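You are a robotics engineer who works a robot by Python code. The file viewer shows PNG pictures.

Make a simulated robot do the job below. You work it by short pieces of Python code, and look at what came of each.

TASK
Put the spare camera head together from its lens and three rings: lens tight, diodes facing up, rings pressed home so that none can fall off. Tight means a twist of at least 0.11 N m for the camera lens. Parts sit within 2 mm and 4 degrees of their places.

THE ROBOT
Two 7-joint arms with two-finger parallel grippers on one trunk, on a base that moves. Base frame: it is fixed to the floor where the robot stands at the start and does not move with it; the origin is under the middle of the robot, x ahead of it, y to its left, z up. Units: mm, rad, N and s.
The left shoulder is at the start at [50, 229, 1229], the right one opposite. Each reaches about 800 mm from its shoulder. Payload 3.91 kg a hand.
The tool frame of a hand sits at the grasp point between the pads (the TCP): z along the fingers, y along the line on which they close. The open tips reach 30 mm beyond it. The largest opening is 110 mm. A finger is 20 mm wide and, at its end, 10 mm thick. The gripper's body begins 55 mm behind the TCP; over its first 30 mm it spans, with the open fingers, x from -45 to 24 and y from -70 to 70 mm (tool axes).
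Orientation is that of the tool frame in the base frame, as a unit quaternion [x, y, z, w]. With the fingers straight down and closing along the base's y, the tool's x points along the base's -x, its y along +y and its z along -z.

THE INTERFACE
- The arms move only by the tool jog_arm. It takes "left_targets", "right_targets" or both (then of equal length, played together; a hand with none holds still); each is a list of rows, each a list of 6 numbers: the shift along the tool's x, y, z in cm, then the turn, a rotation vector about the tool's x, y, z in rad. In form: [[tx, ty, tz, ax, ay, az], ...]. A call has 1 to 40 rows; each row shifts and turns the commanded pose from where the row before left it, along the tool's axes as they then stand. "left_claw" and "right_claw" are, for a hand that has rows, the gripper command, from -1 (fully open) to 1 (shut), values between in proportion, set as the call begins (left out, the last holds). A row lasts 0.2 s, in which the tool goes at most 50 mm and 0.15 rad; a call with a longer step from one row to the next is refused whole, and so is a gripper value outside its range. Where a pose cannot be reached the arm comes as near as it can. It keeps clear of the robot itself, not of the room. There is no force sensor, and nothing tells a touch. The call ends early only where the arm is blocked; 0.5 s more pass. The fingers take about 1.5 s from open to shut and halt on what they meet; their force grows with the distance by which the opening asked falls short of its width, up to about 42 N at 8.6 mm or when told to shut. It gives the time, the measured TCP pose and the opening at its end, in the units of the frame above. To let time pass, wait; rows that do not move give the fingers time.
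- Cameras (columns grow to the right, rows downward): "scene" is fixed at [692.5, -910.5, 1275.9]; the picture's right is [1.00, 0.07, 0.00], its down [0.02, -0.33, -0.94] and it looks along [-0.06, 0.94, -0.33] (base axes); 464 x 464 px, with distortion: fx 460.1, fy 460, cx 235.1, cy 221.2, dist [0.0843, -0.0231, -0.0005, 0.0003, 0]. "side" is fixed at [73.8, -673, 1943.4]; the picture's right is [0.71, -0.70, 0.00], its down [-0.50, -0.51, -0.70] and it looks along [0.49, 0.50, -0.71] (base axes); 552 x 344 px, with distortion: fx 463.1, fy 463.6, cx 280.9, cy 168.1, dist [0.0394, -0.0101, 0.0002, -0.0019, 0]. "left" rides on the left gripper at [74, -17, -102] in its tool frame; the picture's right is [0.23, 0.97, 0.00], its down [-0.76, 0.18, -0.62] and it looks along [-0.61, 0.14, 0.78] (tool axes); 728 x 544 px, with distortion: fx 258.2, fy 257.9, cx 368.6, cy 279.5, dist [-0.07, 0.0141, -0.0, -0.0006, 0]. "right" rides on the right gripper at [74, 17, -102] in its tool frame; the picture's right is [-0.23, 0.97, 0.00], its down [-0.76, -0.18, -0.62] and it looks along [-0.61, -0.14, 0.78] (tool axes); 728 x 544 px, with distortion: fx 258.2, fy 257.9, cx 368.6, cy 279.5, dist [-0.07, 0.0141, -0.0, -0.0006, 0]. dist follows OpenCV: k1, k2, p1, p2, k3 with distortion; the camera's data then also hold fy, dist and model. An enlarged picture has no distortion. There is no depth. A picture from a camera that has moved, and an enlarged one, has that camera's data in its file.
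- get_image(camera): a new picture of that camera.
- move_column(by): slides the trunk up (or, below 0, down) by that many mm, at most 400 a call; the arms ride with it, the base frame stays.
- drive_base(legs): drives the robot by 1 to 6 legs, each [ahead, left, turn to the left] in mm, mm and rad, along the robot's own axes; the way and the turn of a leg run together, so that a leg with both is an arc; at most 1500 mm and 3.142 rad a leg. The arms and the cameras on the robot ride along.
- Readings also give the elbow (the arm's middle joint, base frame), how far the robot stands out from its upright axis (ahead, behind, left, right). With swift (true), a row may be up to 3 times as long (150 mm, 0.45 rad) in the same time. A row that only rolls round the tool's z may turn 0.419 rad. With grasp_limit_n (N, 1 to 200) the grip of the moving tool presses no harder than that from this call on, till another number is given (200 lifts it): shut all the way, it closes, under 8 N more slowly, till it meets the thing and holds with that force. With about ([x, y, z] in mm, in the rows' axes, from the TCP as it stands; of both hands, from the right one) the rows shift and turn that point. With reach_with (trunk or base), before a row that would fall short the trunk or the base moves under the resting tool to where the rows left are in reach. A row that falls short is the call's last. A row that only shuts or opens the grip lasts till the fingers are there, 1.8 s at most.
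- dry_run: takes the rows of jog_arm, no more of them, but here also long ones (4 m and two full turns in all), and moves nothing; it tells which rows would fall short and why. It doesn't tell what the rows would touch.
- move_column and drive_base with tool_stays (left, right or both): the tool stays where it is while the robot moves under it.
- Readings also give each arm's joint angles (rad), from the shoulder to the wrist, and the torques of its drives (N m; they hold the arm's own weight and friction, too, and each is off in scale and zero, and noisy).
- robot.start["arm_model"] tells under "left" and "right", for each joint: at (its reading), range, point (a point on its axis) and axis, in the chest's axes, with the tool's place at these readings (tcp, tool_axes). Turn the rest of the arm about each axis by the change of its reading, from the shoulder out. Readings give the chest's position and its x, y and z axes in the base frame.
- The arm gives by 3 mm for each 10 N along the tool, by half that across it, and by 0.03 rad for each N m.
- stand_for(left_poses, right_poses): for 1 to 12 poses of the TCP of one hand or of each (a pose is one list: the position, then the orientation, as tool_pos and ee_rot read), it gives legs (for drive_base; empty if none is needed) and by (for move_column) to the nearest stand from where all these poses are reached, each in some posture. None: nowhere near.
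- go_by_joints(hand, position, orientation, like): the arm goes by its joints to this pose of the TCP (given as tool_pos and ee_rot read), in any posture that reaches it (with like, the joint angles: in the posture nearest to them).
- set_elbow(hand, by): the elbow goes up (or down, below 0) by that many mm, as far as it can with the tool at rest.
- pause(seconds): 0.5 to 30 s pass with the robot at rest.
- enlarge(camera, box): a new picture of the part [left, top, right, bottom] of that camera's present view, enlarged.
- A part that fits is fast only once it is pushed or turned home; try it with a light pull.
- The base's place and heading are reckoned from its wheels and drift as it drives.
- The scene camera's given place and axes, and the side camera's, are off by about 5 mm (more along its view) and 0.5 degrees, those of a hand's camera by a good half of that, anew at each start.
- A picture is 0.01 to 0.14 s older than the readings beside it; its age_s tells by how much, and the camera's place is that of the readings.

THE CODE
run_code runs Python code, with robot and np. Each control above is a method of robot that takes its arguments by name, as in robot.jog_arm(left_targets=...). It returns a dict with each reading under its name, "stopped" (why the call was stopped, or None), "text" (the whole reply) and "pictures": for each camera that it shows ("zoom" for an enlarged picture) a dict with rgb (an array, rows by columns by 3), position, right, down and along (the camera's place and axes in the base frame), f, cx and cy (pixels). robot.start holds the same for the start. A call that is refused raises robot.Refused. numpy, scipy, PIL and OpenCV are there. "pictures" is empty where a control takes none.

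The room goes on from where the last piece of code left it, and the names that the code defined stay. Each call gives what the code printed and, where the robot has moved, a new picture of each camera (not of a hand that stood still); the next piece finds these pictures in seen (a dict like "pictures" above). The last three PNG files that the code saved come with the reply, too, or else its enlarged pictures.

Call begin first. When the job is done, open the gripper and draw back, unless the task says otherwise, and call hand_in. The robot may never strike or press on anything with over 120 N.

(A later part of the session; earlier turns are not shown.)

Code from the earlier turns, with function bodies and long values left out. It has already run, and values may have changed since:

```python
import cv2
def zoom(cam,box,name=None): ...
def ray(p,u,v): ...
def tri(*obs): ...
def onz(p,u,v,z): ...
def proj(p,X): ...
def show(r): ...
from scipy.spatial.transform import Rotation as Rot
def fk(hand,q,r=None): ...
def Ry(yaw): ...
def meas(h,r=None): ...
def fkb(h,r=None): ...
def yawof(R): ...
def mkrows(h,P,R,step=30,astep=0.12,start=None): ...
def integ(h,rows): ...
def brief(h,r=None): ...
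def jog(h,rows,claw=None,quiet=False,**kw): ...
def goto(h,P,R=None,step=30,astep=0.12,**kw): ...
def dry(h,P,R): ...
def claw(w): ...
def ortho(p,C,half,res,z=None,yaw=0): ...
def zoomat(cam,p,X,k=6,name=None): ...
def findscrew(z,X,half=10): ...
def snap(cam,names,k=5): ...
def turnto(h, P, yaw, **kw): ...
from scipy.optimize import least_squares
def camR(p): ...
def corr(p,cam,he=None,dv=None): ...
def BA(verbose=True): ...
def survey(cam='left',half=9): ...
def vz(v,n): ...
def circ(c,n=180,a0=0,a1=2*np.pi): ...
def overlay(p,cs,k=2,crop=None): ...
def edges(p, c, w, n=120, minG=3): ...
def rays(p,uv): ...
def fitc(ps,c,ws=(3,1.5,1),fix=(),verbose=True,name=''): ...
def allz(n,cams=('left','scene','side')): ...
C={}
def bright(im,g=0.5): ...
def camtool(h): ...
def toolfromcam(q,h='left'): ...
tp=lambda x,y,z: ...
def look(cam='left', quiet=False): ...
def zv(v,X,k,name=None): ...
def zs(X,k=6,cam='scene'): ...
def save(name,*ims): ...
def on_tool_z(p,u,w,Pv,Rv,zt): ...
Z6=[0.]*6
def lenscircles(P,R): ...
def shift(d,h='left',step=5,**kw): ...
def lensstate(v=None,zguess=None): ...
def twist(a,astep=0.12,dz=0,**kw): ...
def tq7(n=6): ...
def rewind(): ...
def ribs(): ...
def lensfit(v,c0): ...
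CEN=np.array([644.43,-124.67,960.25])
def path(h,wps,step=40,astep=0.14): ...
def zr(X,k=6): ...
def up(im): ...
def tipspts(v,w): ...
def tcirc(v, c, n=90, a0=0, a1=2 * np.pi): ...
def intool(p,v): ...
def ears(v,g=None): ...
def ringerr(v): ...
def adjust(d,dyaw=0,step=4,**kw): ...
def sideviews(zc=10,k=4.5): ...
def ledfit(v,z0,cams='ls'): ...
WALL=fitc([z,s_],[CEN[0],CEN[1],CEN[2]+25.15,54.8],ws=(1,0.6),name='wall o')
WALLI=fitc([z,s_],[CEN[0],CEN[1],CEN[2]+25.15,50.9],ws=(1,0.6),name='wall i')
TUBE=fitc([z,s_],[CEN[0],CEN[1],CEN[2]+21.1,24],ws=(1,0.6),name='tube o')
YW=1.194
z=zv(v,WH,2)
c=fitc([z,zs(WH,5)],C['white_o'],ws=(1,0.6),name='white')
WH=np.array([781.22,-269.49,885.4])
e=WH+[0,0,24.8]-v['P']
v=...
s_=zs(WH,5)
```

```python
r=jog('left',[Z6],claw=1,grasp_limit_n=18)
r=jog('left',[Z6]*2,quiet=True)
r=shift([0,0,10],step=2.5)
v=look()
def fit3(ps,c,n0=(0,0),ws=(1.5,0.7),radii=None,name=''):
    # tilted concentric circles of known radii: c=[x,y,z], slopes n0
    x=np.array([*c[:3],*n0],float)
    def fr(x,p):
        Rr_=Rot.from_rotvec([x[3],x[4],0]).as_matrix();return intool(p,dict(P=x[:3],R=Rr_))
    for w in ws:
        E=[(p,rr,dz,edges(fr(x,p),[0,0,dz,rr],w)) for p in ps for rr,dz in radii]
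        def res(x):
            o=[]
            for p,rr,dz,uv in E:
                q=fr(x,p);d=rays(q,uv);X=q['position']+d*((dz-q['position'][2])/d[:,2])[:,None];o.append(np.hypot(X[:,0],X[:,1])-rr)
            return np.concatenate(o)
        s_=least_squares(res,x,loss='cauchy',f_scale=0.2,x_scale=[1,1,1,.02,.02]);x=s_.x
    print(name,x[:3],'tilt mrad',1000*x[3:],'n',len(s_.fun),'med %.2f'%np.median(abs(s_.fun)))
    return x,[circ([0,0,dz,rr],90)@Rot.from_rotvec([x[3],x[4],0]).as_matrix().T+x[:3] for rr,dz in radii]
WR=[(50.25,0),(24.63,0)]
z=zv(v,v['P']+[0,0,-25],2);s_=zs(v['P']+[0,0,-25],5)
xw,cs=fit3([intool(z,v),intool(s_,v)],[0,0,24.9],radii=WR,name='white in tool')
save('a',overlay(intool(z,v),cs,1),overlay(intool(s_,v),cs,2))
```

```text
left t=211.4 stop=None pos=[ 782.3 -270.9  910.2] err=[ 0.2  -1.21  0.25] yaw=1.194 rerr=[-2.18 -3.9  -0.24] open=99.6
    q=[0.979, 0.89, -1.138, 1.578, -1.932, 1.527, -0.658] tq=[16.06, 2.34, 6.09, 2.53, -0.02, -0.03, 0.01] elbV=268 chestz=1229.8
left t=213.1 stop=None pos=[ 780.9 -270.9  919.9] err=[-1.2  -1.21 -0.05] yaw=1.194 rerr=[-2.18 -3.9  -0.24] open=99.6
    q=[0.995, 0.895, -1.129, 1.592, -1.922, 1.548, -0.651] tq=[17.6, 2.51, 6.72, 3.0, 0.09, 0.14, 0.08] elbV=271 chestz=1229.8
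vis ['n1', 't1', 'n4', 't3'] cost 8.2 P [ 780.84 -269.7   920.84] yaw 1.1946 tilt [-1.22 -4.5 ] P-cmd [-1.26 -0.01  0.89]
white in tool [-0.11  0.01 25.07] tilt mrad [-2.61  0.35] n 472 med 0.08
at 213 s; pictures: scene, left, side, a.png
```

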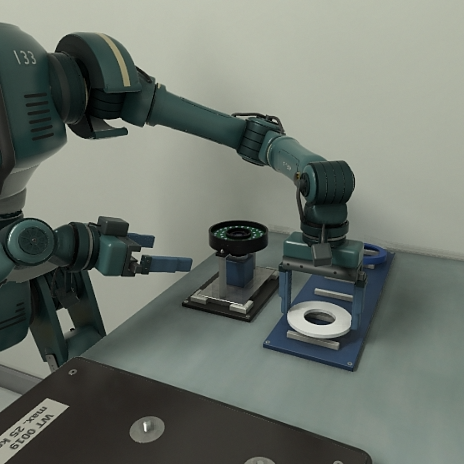

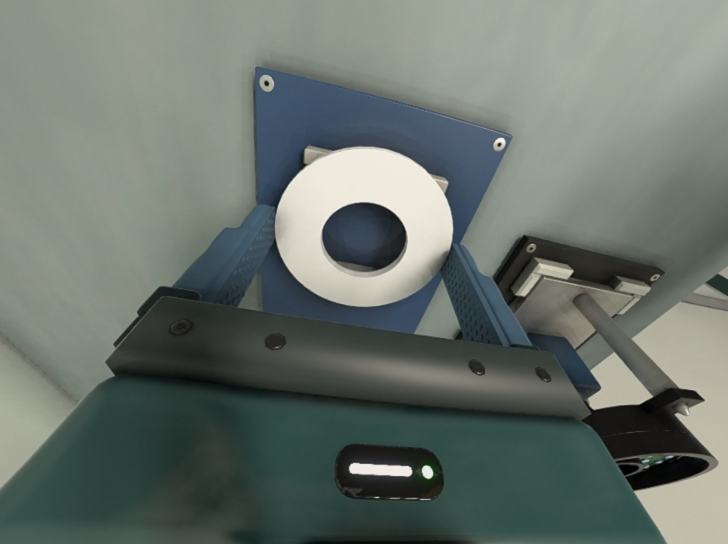

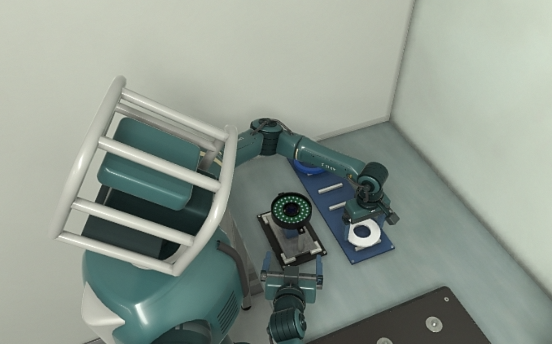

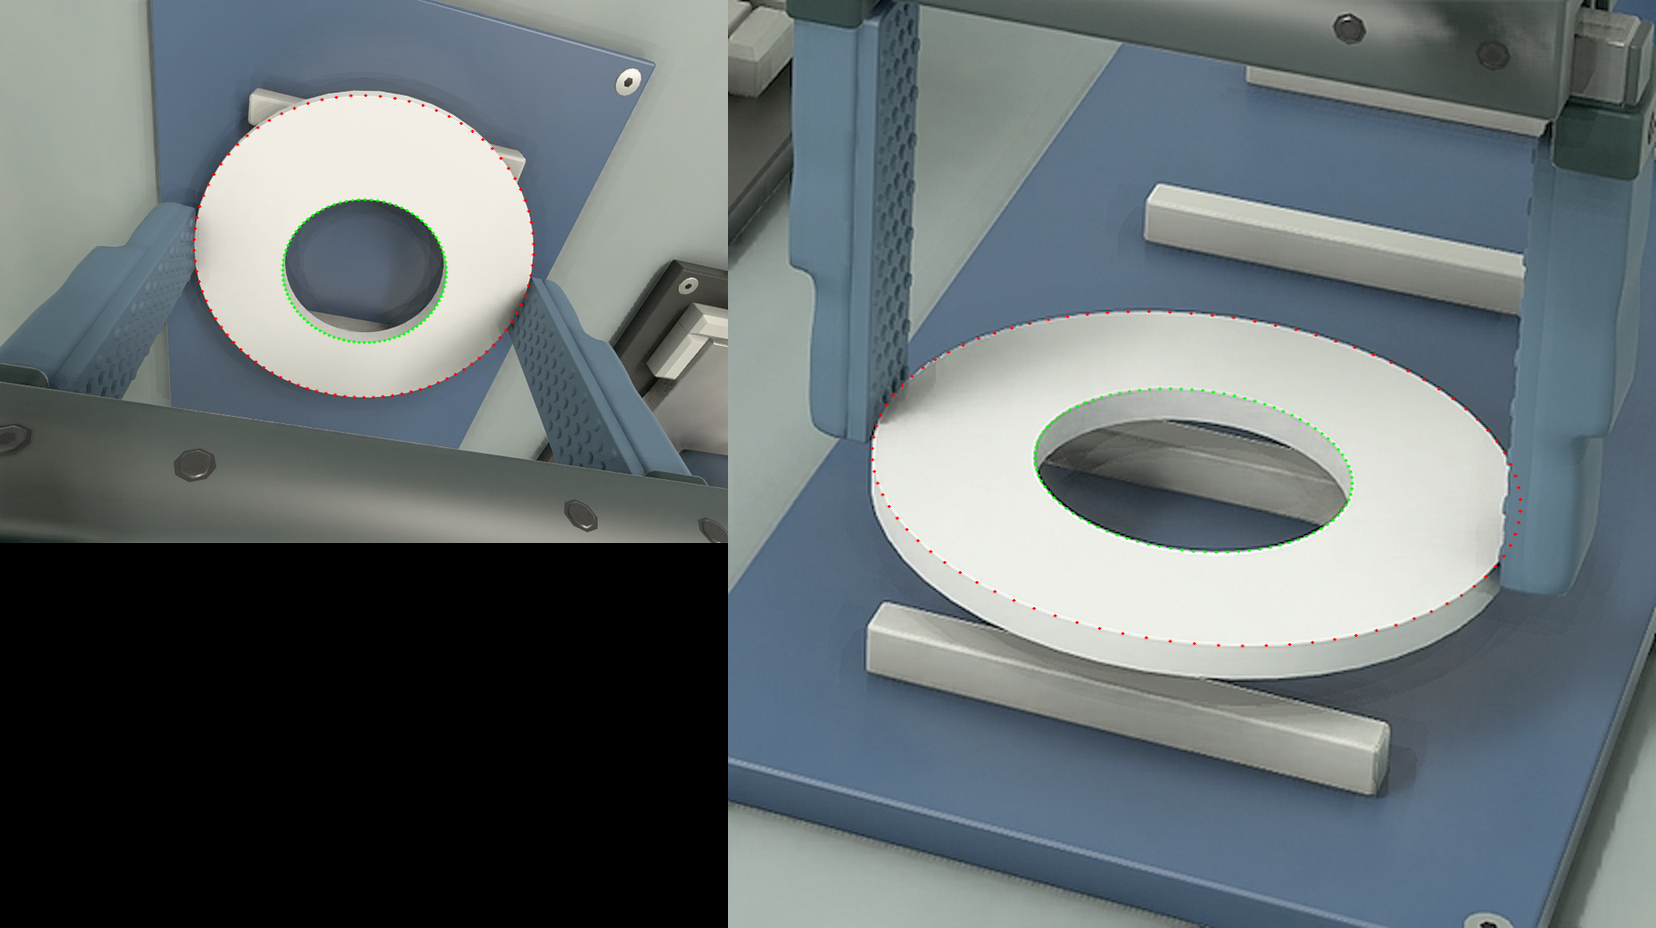

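```python
WC=np.array([644.41,-124.78,985.5])
r=goto('left',[WH[0],WH[1],1040],step=12,quiet=True)
r=goto('left',[WC[0]+0.8,WC[1],1040],step=12,quiet=True)
r=goto('left',[WC[0]+0.8,WC[1],1021],step=6)
def whitestate():
    global xw
    v=look()
    z=zv(v,v['P']+[0,0,-25],2);s_=zs(v['P']+[0,0,-32],6)
    xw,cs=fit3([intool(z,v),intool(s_,v)],xw[:3],xw[3:],radii=WR,name='white in tool')
    bot=v['P']+v['R']@(xw[:3]+[0,0,6]);e=bot-WC
    Rw=v['R']@Rot.from_rotvec([xw[3],xw[4],0]).as_matrix()
    print('bottom centre - wall top centre',e,'normal',-1000*Rw[:2,2])
    return v,e,z,s_,cs
v,e,z,s_,cs=whitestate()
adjust([-e[0],-e[1],1.5-e[2]],step=1.5)
v,e,z,s_,cs=whitestate()
zz=zr(WC,4.5)
save('a',overlay(z,[WALL],1),overlay(s_,[WALL],2));save('b',up(bright(cv2.resize(zz['rgb'],None,fx=2,fy=2,interpolation=cv2.INTER_CUBIC),0.7)))
```

```text
left t=220.7 stop=None pos=[ 644.4 -124.8 1020.6] err=[-0.81 -0.02 -0.4 ] yaw=1.194 rerr=[-2.18 -3.9  -0.24] open=99.6
    q=[0.92, 1.564, -0.998, 2.405, -1.635, 1.52, -0.429] tq=[6.68, 3.59, 5.29, 0.89, -0.1, -0.1, 0.08] elbV=388 chestz=1229.8
vis ['n1', 'n4'] cost 2.2 P [ 643.91 -124.1  1020.63] yaw 1.1950 tilt [-3.01 -4.62] P-cmd [-1.3   0.68 -0.37]
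white in tool [ 0.02 -0.13 24.86] tilt mrad [-3.74 -0.55] n 456 med 0.13
bottom centre - wall top centre [-0.24  0.52  4.27] normal [-1.34  1.12]
left t=221.4 stop=None pos=[ 644.1 -124.7 1017.1] err=[-1.35  0.6  -1.13] yaw=1.194 rerr=[-2.18 -3.9  -0.24] open=99.6
    q=[0.915, 1.564, -1.002, 2.405, -1.642, 1.513, -0.429] tq=[6.15, 3.05, 5.16, 0.42, -0.12, -0.13, 0.02] elbV=388 chestz=1229.8
vis ['n1', 'n4'] cost 1.4 P [ 644.07 -124.28 1018.07] yaw 1.1950 tilt [-2.49 -2.36] P-cmd [-1.39  1.02 -0.15]
white in tool [ 0.14  0.03 24.83] tilt mrad [-0.54 -0.45] n 457 med 0.13
bottom centre - wall top centre [-0.35  0.3   1.75] normal [-2.02  1.87]
at 221 s; pictures: scene, left, side, a.png, b.png
```

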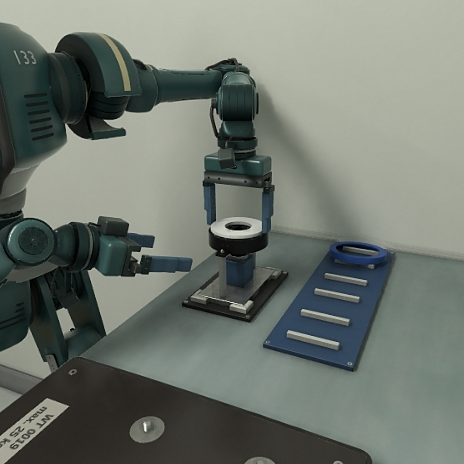

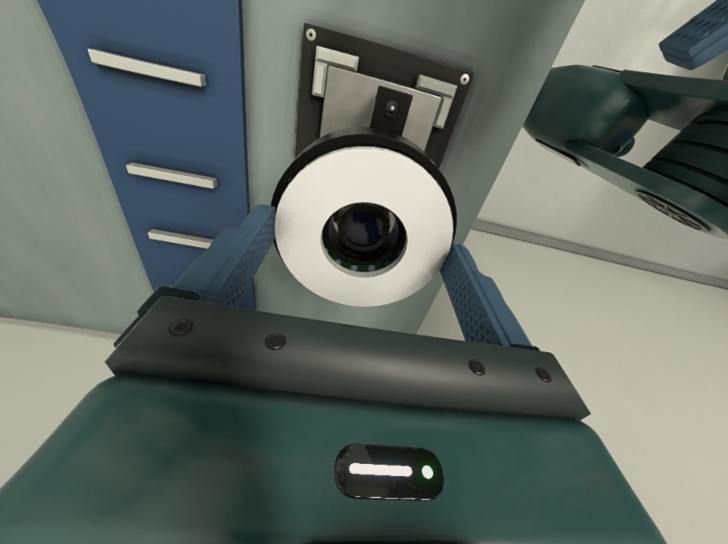

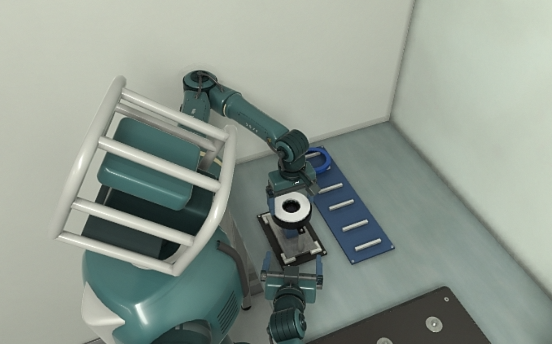

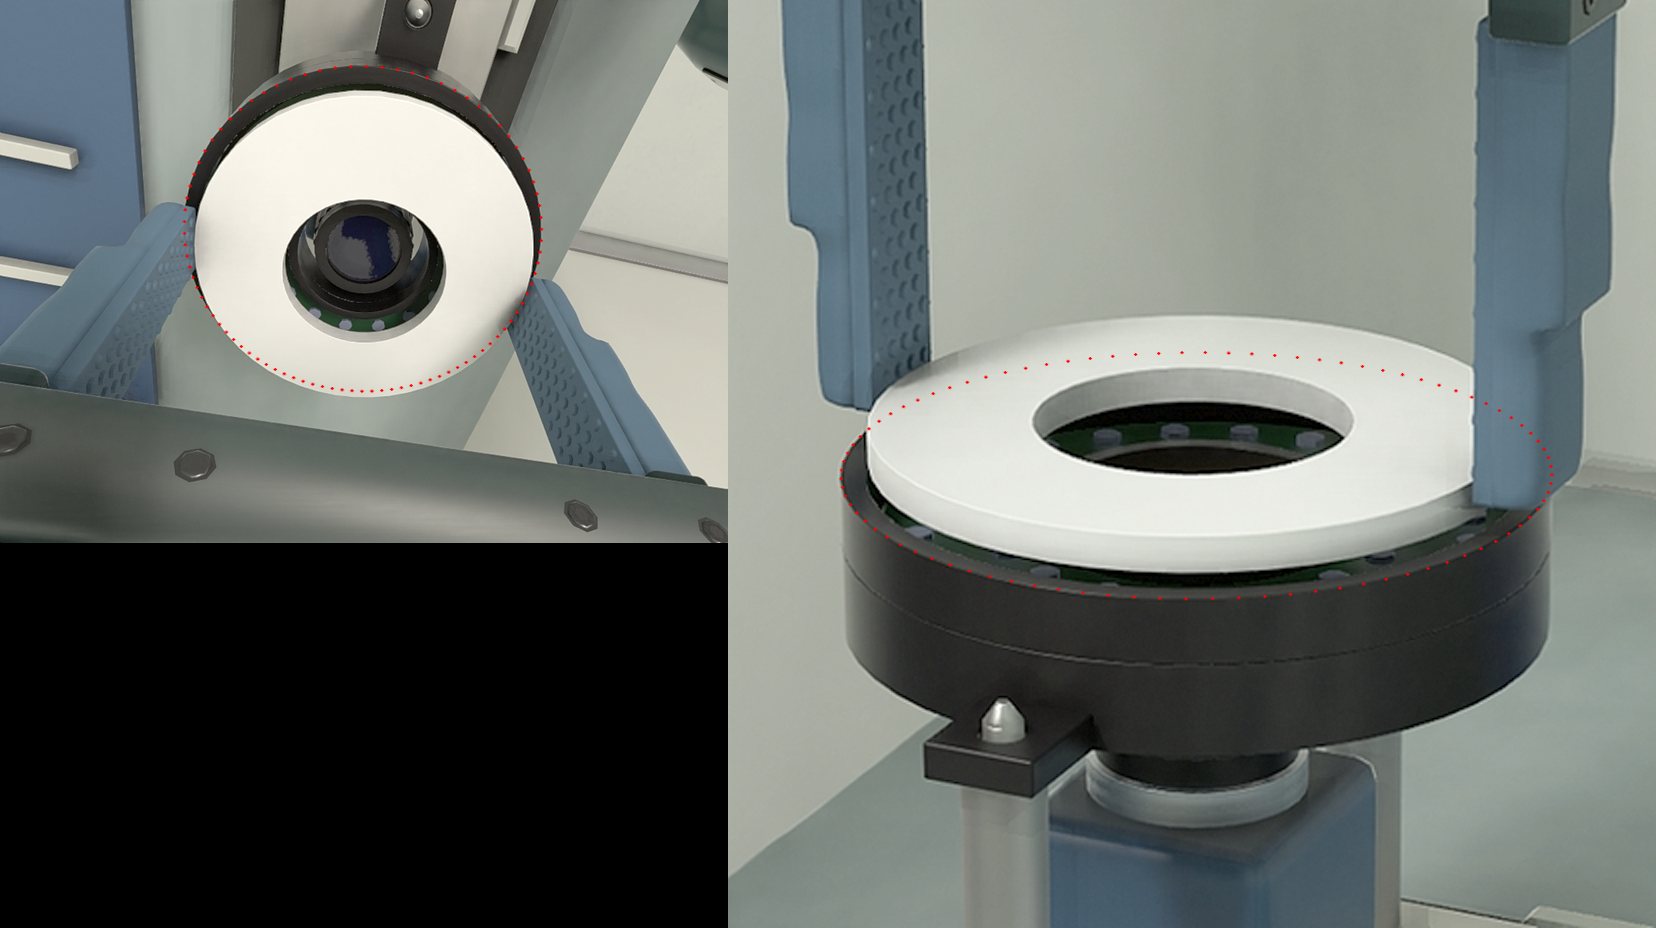

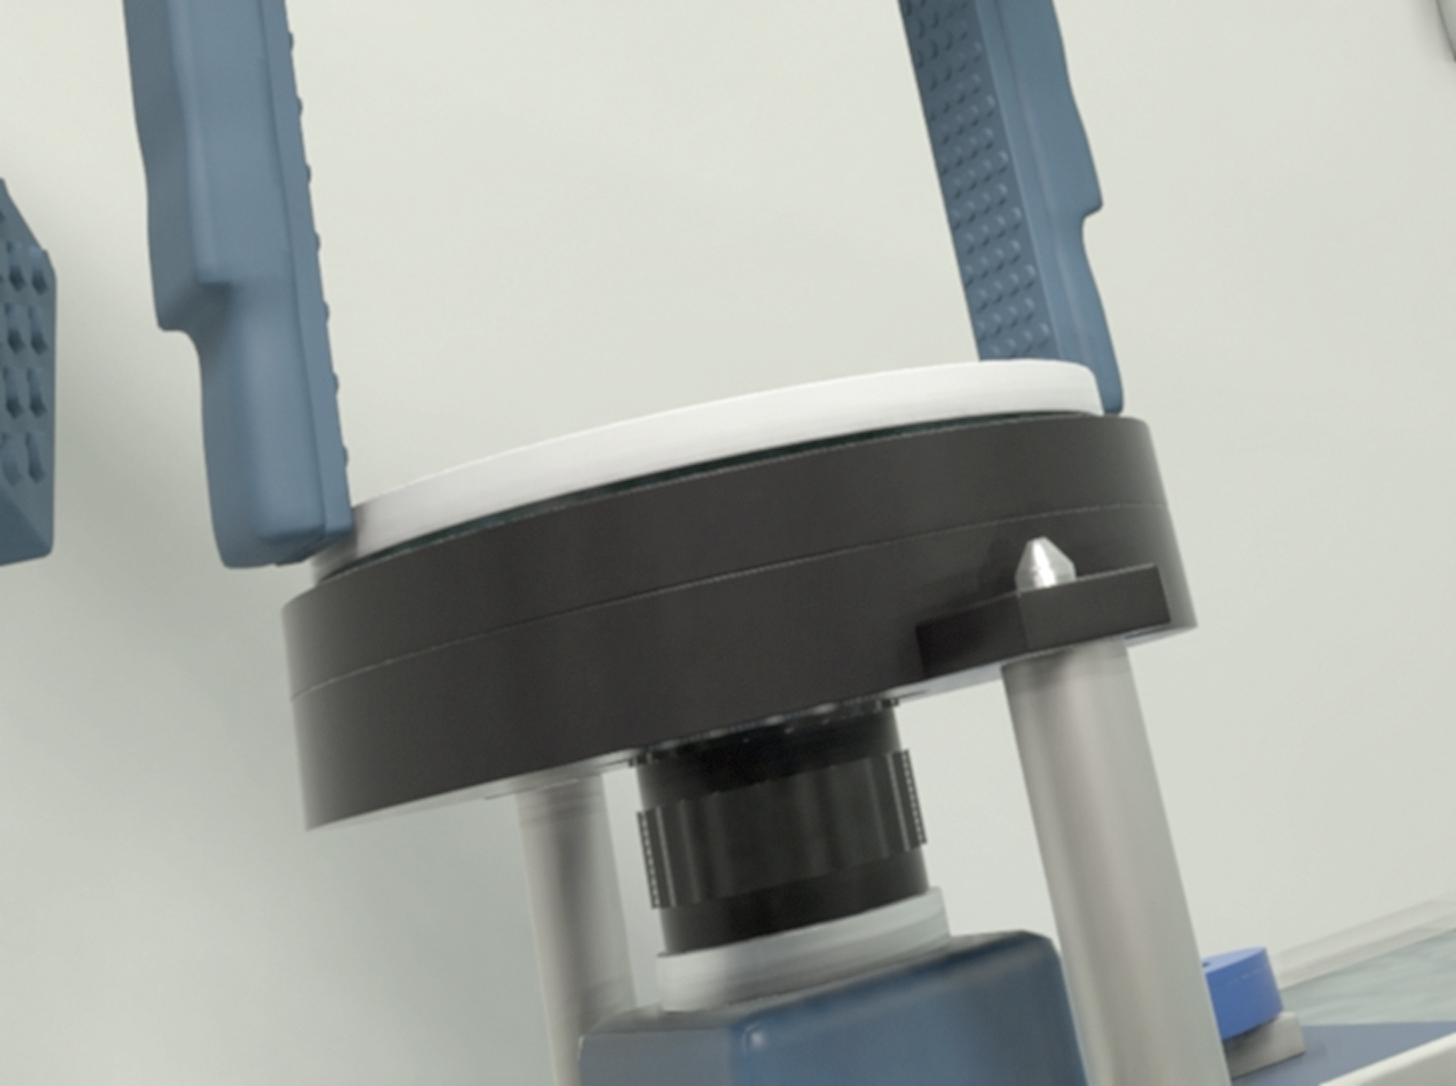

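```python
adjust([-e[0],-e[1],-0.9],step=1)
v,e,z,s_,cs=whitestate()
adjust([-0.7*e[0],-0.7*e[1],-1.8],step=0.7)
v,e,z,s_,cs=whitestate()
adjust([0,0,-2.6-e[2]] if e[2]<-0.3 else [0,0,0],step=0.7)
v,e,z,s_,cs=whitestate()
zz=zr(WC,4.5)
save('a',overlay(z,[WALL],1),overlay(s_,[WALL],2));save('b',up(bright(cv2.resize(zz['rgb'],None,fx=2,fy=2,interpolation=cv2.INTER_CUBIC),0.7)))
```

```text
left t=222.0 stop=None pos=[ 643.6 -126.3 1015.3] err=[-2.21 -0.7  -2.03] yaw=1.194 rerr=[-2.18 -3.9  -0.24] open=99.6
    q=[0.915, 1.557, -1.002, 2.403, -1.644, 1.517, -0.426] tq=[7.84, 3.39, 5.33, 0.2, -0.14, 0.06, 0.09] elbV=390 chestz=1229.8
vis ['n1', 'n4'] cost 2.3 P [ 643.82 -125.48 1018.07] yaw 1.1944 tilt [-0.57 -3.26] P-cmd [-1.98  0.13  0.75]
white in tool [-0.13  0.   25.14] tilt mrad [-1.58  0.88] n 456 med 0.09
bottom centre - wall top centre [-0.44 -0.59  1.43] normal [-1.47  0.8 ]
left t=223.1 stop=None pos=[ 645.3 -126.2 1014.8] err=[-0.81 -1.01 -0.73] yaw=1.194 rerr=[-2.18 -3.9  -0.24] open=99.6
    q=[0.909, 1.559, -1.007, 2.403, -1.651, 1.508, -0.428] tq=[7.09, 4.0, 5.02, 0.71, 0.09, 0.0, -0.02] elbV=391 chestz=1229.8
vis ['n1', 'n4'] cost 3.9 P [ 644.5  -125.09 1015.64] yaw 1.1941 tilt [-1.8  -2.28] P-cmd [-1.62  0.1   0.11]
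white in tool [ 0.03  0.08 24.99] tilt mrad [-0.7  -0.54] n 458 med 0.14
bottom centre - wall top centre [ 0.07 -0.36 -0.86] normal [-1.83  1.04]
left t=223.8 stop=None pos=[ 644.  -124.4 1014.6] err=[-2.11  0.79  0.82] yaw=1.194 rerr=[-2.18 -3.9  -0.24] open=99.6
    q=[0.908, 1.56, -1.009, 2.403, -1.653, 1.506, -0.428] tq=[6.6, 2.99, 5.0, 0.52, -0.06, -0.07, 0.05] elbV=390 chestz=1229.8
vis ['n1', 'n4'] cost 2.2 P [ 644.26 -124.4  1015.02] yaw 1.1950 tilt [-2.96 -3.11] P-cmd [-1.85  0.78  1.24]
white in tool [-0.08  0.03 25.13] tilt mrad [-1.5  -1.72] n 459 med 0.10
bottom centre - wall top centre [-0.05  0.37 -1.61] normal [-2.35  0.82]
at 224 s; pictures: scene, left, side, a.png, b.png
```

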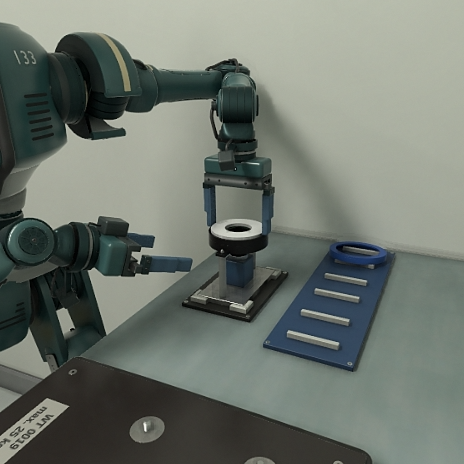

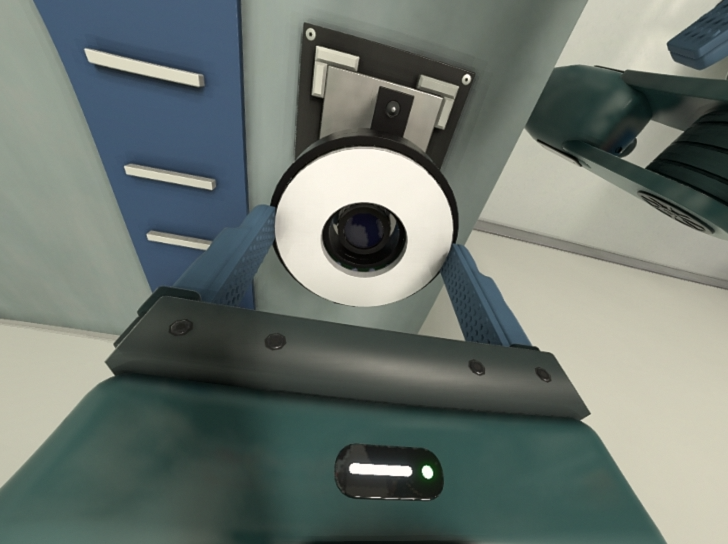

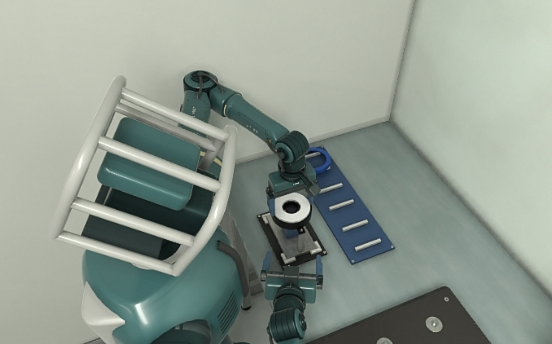

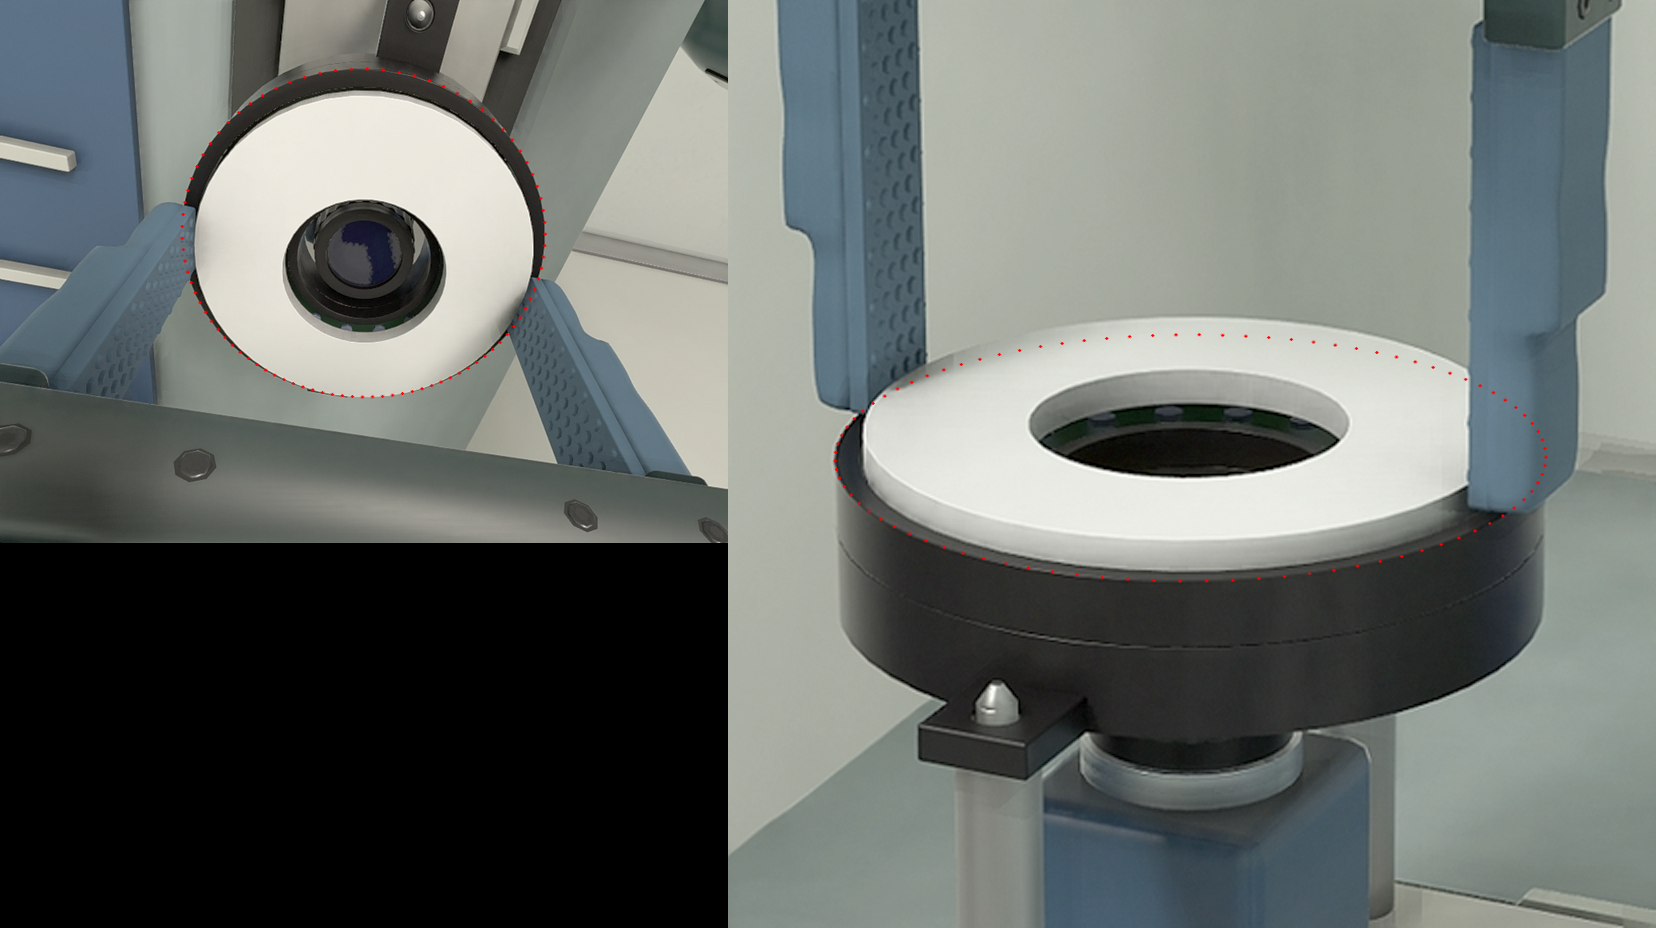

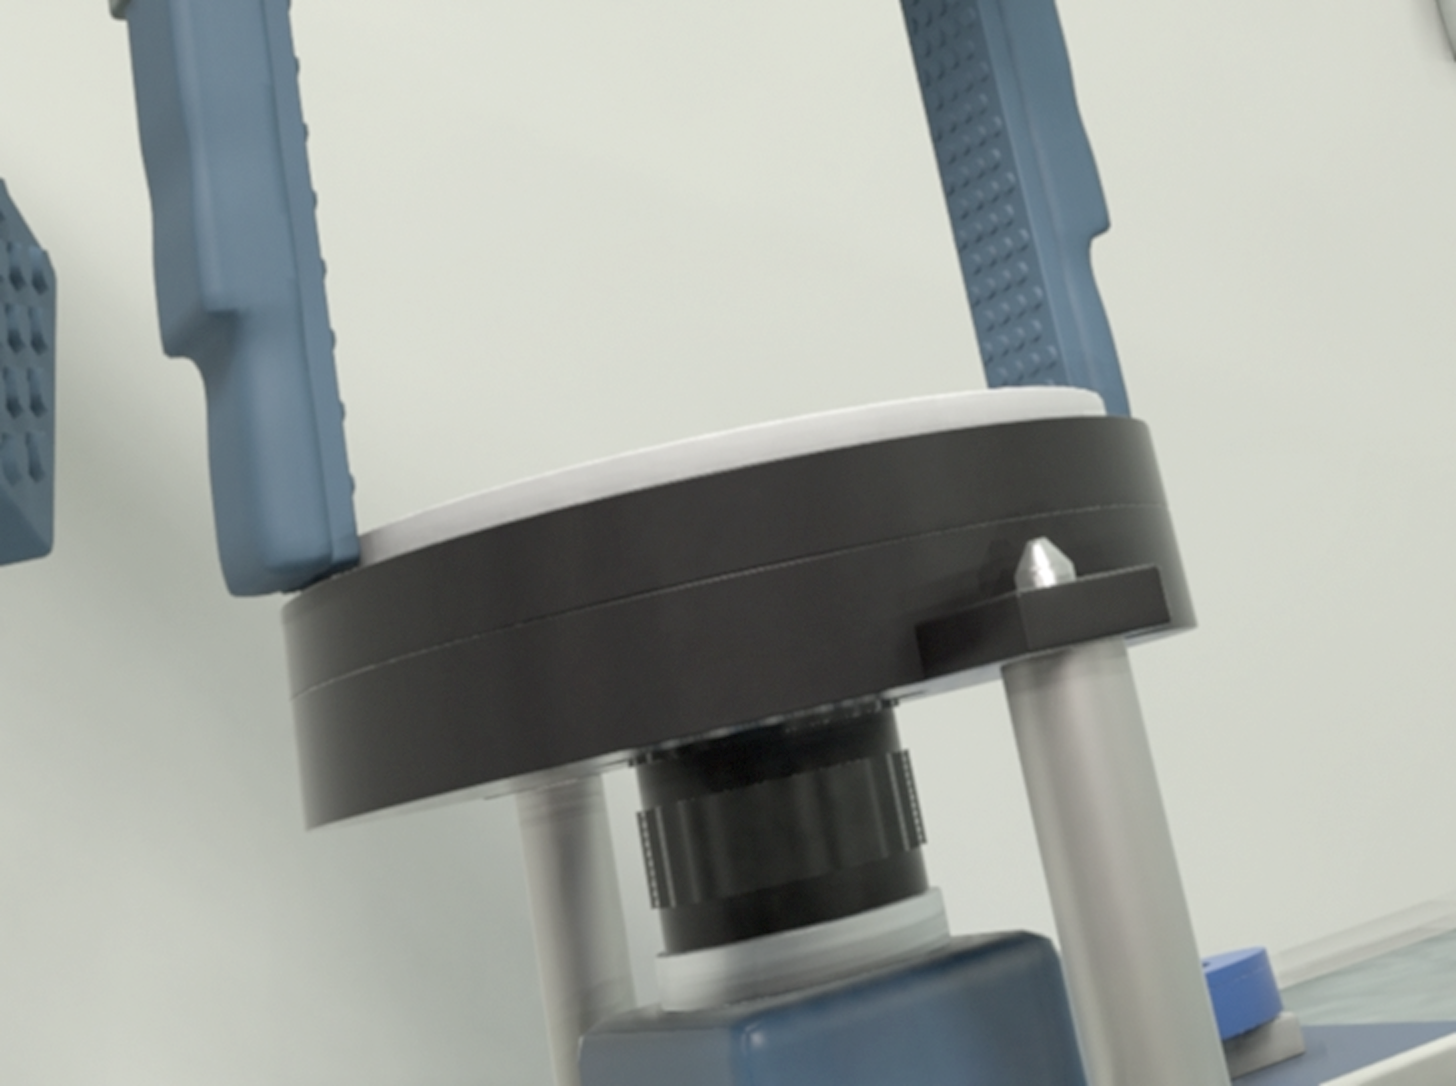

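```python
adjust([0,-0.15,-0.7],step=0.7)
v,e,z,s_,cs=whitestate()
jog('left',[Z6],claw=-1)
robot.pause(seconds=1)
adjust([0,0,30],step=8)
v=look()
z=zv(v,WC,2.3);s_=zs(WC,6)
save('a',z['rgb'],overlay(s_,[],2))
```

```text
left t=224.3 stop=None pos=[ 644.3 -125.2 1013.5] err=[-1.81  0.14  0.42] yaw=1.194 rerr=[-2.18 -3.9  -0.24] open=99.6
    q=[0.904, 1.56, -1.011, 2.402, -1.656, 1.504, -0.429] tq=[7.12, 3.62, 5.01, 0.34, -0.05, 0.01, 0.04] elbV=390 chestz=1229.8
vis ['n1', 'n4'] cost 1.6 P [ 644.05 -124.4  1013.92] yaw 1.1954 tilt [-2.2 -2.8] P-cmd [-2.06  0.94  0.84]
white in tool [-0.12 -0.01 25.07] tilt mrad [-2.34 -0.95] n 459 med 0.08
bottom centre - wall top centre [-0.21  0.42 -2.65] normal [-0.97  0.45]
left t=224.9 stop=None pos=[ 644.3 -125.2 1013.5] err=[-1.81  0.14  0.42] yaw=1.194 rerr=[-1.65 -1.12 -0.24] open=110.2
    q=[0.904, 1.559, -1.011, 2.402, -1.656, 1.504, -0.429] tq=[6.66, 3.56, 5.18, 0.7, -0.08, -0.09, 0.09] elbV=389 chestz=1229.8
left t=227.2 stop=None pos=[ 644.2 -124.5 1043.6] err=[-1.91  0.84  0.52] yaw=1.194 rerr=[-2.18 -3.9  -0.24] open=110.2
    q=[0.962, 1.566, -0.942, 2.407, -1.56, 1.585, -0.431] tq=[7.32, 2.95, 4.79, -0.6, 0.08, 0.06, 0.03] elbV=391 chestz=1229.8
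vis ['n1', 'n4'] cost 7.5 P [ 643.92 -123.96 1043.62] yaw 1.1949 tilt [-1.09 -2.81] P-cmd [-2.19  1.38  0.54]
at 227 s; pictures: scene, left, side, a.png
```

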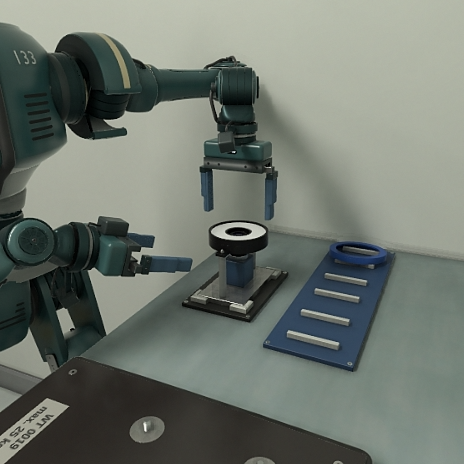

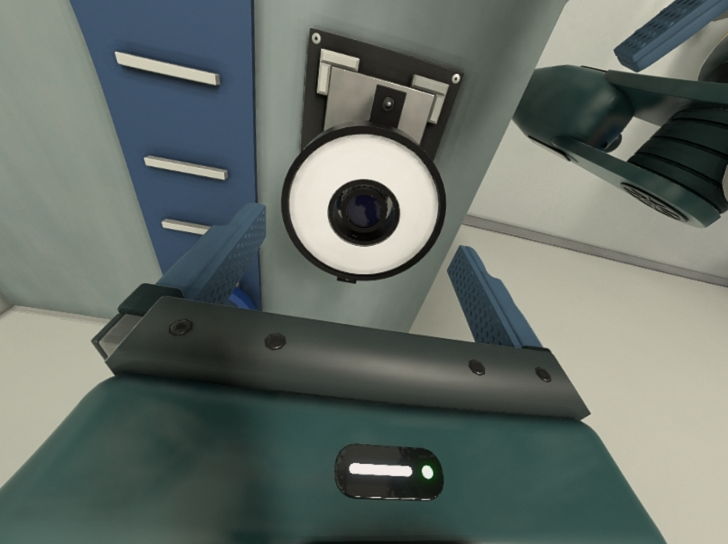

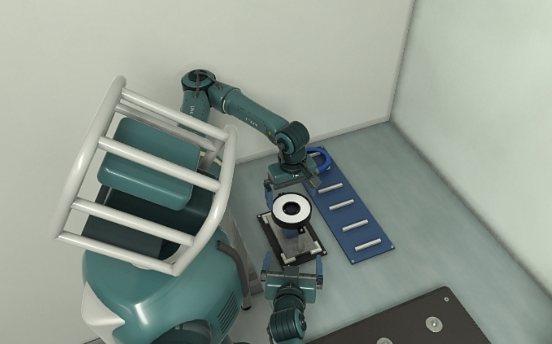

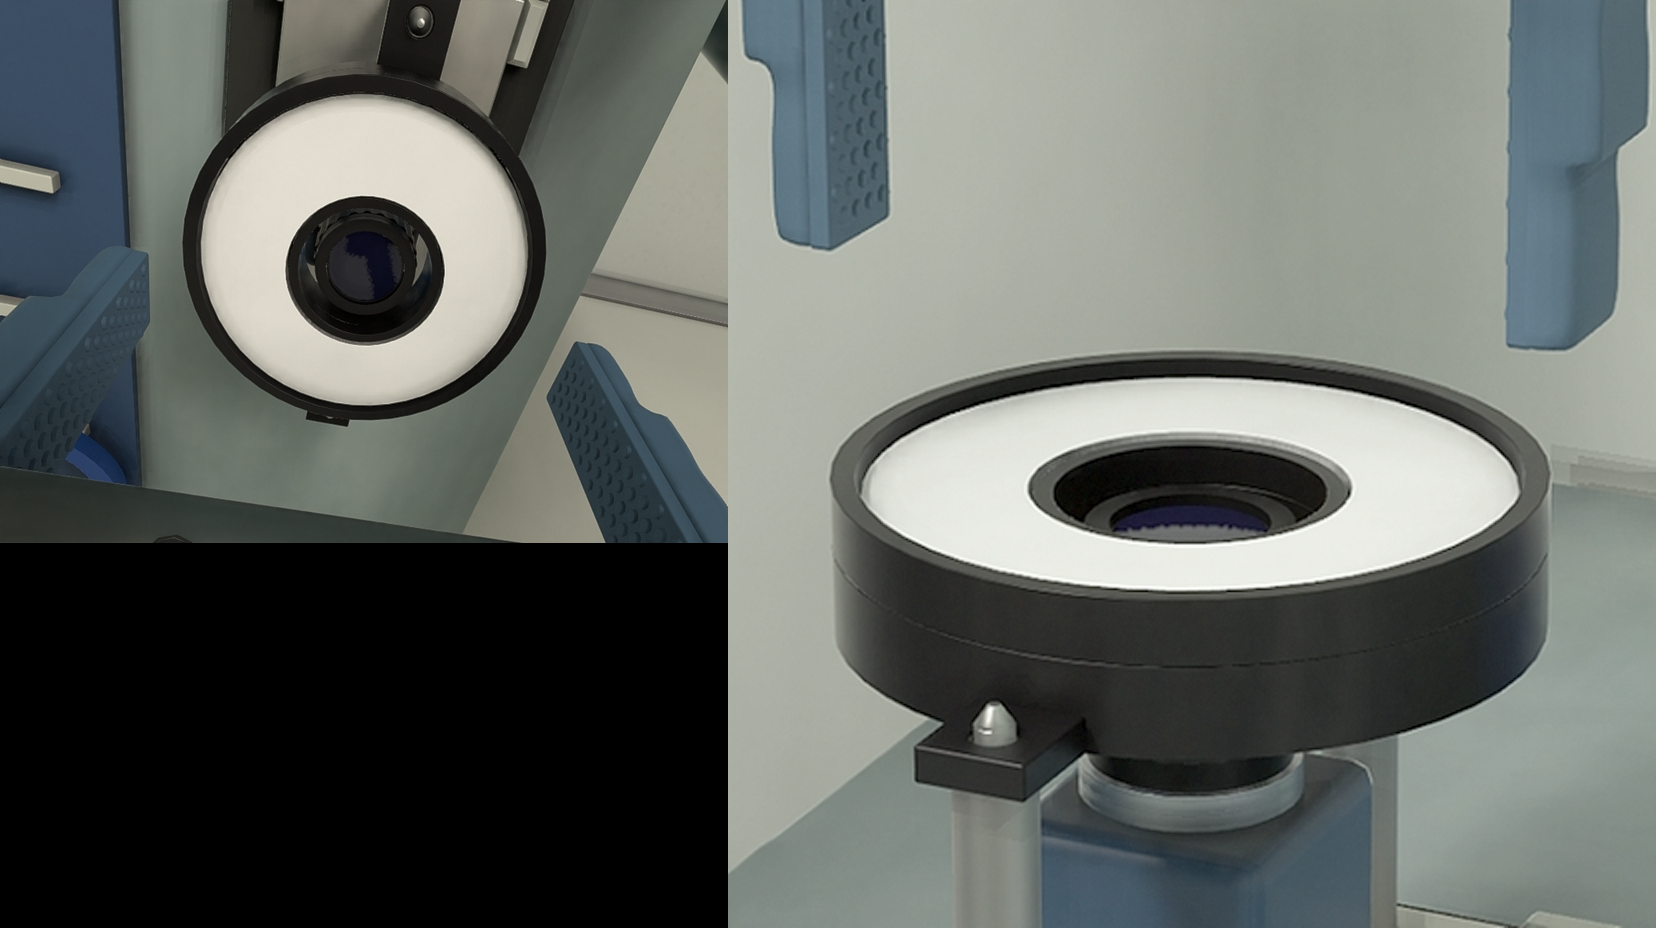

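```python
def whiteh(v,z0,name='white'):
    z=zv(v,WC,2.6);s_=zs(WC,6)
    x,cs=fit3([z,s_],[WC[0],WC[1],z0],radii=[(24.63,0)],ws=(1.0,0.5),name=name)
    print('  top below wall top: %.2f'%(WC[2]-x[2]));return x,cs,z,s_
x,cs,z,s_=whiteh(v,982.6)
ztop=x[2]
jog('left',[Z6],claw=claw(64),quiet=True)
e=np.array([WC[0],WC[1],ztop+28+2])-v['P']
adjust(e,step=6)
v=look()
for i in range(4):
    adjust([0,0,-2.5],step=1)
    v=look()
    print('tip z - white top0: %.2f'%(v['P'][2]-28-ztop))
x,cs,z,s_=whiteh(v,982.2)
save('a',overlay(z,cs,1),overlay(s_,cs,2))
```

```text
white [ 644.43 -124.64  982.45] tilt mrad [-2.4  -0.25] n 240 med 0.09
  top below wall top: 3.05
left t=231.4 stop=None pos=[ 644.5 -126.4 1011.3] err=[-2.1  -0.24 -0.61] yaw=1.197 rerr=[-0.53 -2.78  2.54] open=64.3
    q=[0.89, 1.557, -1.002, 2.4, -1.662, 1.503, -0.428] tq=[7.46, 3.49, 5.19, 0.45, 0.12, 0.12, 0.02] elbV=390 chestz=1229.8
vis ['n1', 'n4'] cost 1.1 P [ 644.59 -124.68 1012.17] yaw 1.1954 tilt [ 0.14 -2.82] P-cmd [-2.01  1.49  0.26]
left t=232.3 stop=None pos=[ 645.  -124.9 1009.3] err=[-1.6   1.26 -0.11] yaw=1.197 rerr=[-0.53 -2.78  2.54] open=64.3
    q=[0.887, 1.555, -1.004, 2.396, -1.665, 1.499, -0.429] tq=[5.49, 3.25, 4.46, -0.14, -0.08, -0.14, 0.0] elbV=390 chestz=1229.8
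vis ['n1', 'n4'] cost 1.5 P [ 644.95 -124.89 1010.82] yaw 1.1957 tilt [ 0.45 -1.35] P-cmd [-1.65  1.27  1.42]
tip z - white top0: 0.38
left t=233.1 stop=None pos=[ 645.1 -124.9 1009.2] err=[-1.5   1.26  2.29] yaw=1.195 rerr=[0.   0.   1.41] open=64.2
    q=[0.887, 1.553, -1.004, 2.395, -1.665, 1.499, -0.429] tq=[3.36, 3.1, 3.13, 0.24, -0.21, -0.32, 0.0] elbV=390 chestz=1229.9
vis ['n1', 'n4'] cost 1.5 P [ 644.95 -124.9  1010.74] yaw 1.1958 tilt [0.77 0.02] P-cmd [-1.65  1.26  3.84]
tip z - white top0: 0.30
left t=233.8 stop=None pos=[ 645.  -124.9 1009.2] err=[-1.6   1.26  4.79] yaw=1.195 rerr=[ 1.12 -1.65  1.41] open=64.2
    q=[0.885, 1.55, -1.004, 2.393, -1.667, 1.503, -0.429] tq=[2.66, 2.15, 2.58, 0.2, -0.29, -0.98, 0.06] elbV=387 chestz=1229.5
vis ['n1', 'n4'] cost 1.4 P [ 644.92 -124.96 1010.77] yaw 1.1958 tilt [ 2.26 -0.53] P-cmd [-1.69  1.2   6.36]
tip z - white top0: 0.32
left t=234.7 stop=None pos=[ 645.  -124.9 1009.2] err=[-1.6   1.26  7.29] yaw=1.195 rerr=[ 1.12 -1.65  1.41] open=64.2
    q=[0.883, 1.553, -1.004, 2.391, -1.665, 1.499, -0.433] tq=[0.69, 2.46, 0.64, 0.32, -0.12, -0.81, 0.02] elbV=390 chestz=1228.9
vis ['n1', 'n4'] cost 1.5 P [ 644.95 -124.95 1010.75] yaw 1.1956 tilt [ 1.61 -0.3 ] P-cmd [-1.65  1.21  8.85]
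tip z - white top0: 0.31
white [ 644.42 -124.83  982.4 ] tilt mrad [-4.04 -2.2 ] n 240 med 0.08
  top below wall top: 3.10
at 235 s; pictures: scene, left, side, a.png
```

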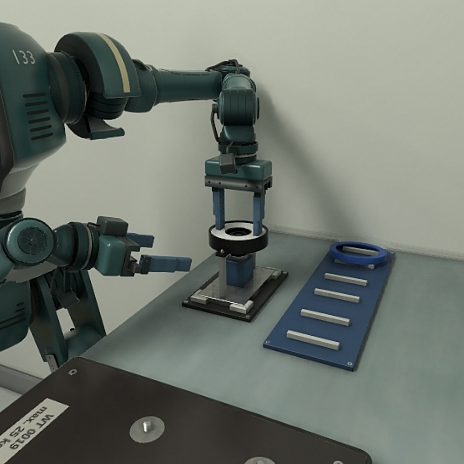

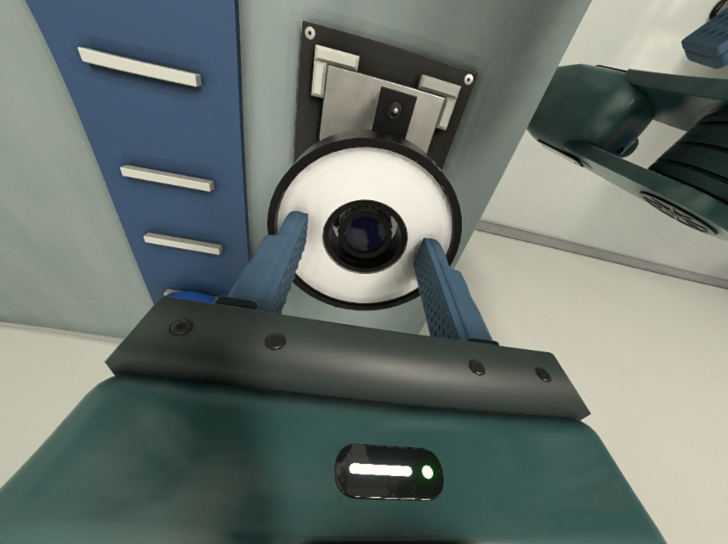

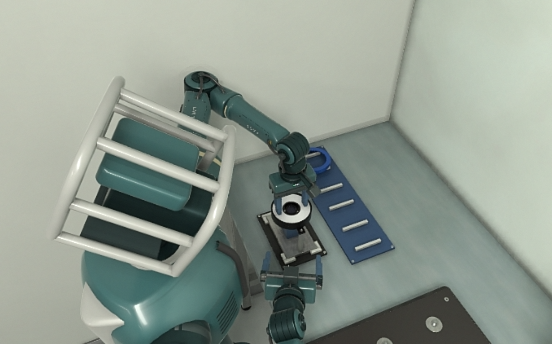

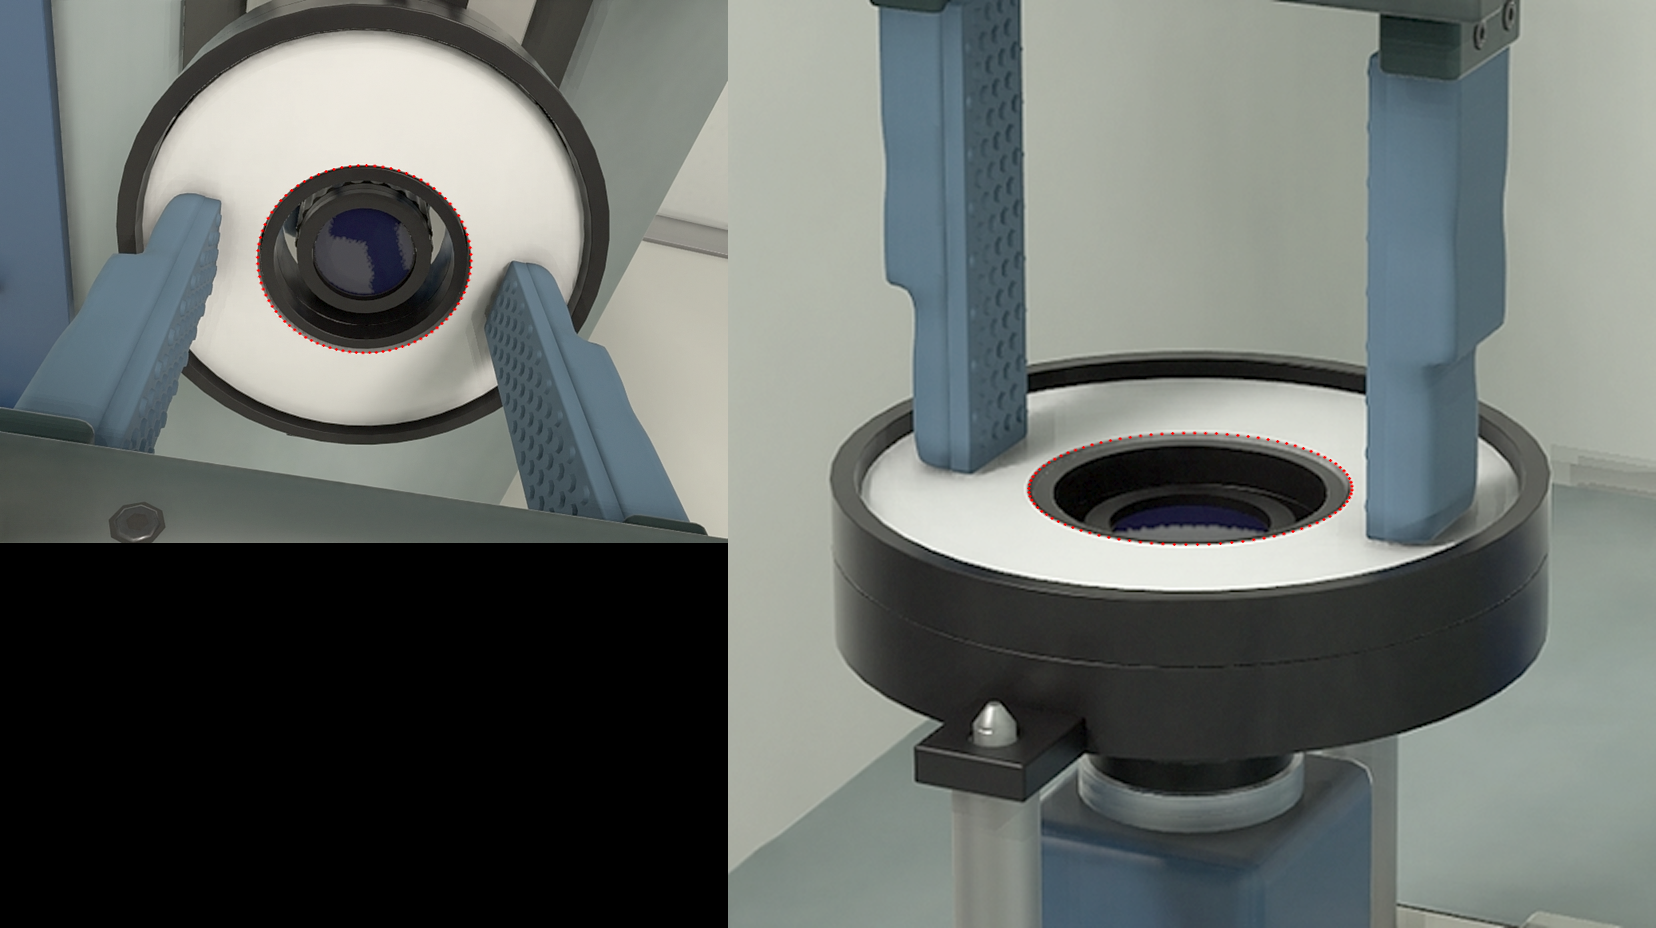

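```python
adjust([0,0,8.5],step=3,quiet=True)
adjust([0,0,45],step=12,quiet=True)
L0=allz('led')
for a_ in (0,1):
    pass
im,f_=ortho(L0[0],[842.15,-126.55,895.5],55,0.15)
m=(im.min(2)>130).astype(np.uint8);n_,lab,st,cen=cv2.connectedComponentsWithStats(m)
zs_=[]
for k in range(1,n_):
    if 400<st[k,4]<1200 and len(zs_)<8:
        X=f_(cen[k,0],cen[k,1]);c=fitc([L0[0],L0[3],L0[4]],[X[0],X[1],895.5,2.15],ws=(0.8,0.5),verbose=False);zs_.append(c[2])
print('diode tops below wall top',904.45-np.array(zs_))
BL=np.array([893.3,25.3,893.3]);Ub=np.array([np.cos(YW-np.pi/2),np.sin(YW-np.pi/2),0])
tg=BL+51.3*Ub
r=goto('left',[tg[0],tg[1],1030],YW,step=25,claw=claw(34))
r=goto('left',[tg[0],tg[1],945],YW,step=15)
v=look()
z=zv(v,BL,1.8);s_=zs(BL,6);sd=zs(BL,6,'side')
save('a',z['rgb'],overlay(s_,[],2))
```

```text
diode tops below wall top [9.05 8.82 8.83 9.01 8.96 8.96 9.01 8.88]
left t=239.9 stop=None pos=[ 938.4    6.2 1029.5] err=[-2.6  -0.22 -0.5 ] yaw=1.201 rerr=[-2.78  0.53  6.97] open=34.1
    q=[1.061, 1.265, -0.878, 1.068, -1.796, 1.674, -1.527] tq=[12.14, 4.48, 5.44, 2.02, -0.06, -0.08, 0.04] elbV=349 chestz=1232.0
left t=241.5 stop=None pos=[939.1   6.2 944. ] err=[-1.9  -0.22 -1.  ] yaw=1.201 rerr=[-0.53 -2.78  6.97] open=34.1
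    q=[0.902, 1.222, -0.913, 1.007, -1.763, 1.47, -1.545] tq=[12.66, 5.36, 5.08, 1.65, 0.01, -0.03, 0.06] elbV=343 chestz=1232.0
vis ['t2', 't4'] cost 3.6 P [939.08   8.01 945.69] yaw 1.2002 tilt [-2.33 -3.45] P-cmd [-1.92  1.58  0.69]
at 242 s; pictures: scene, left, side, a.png
```

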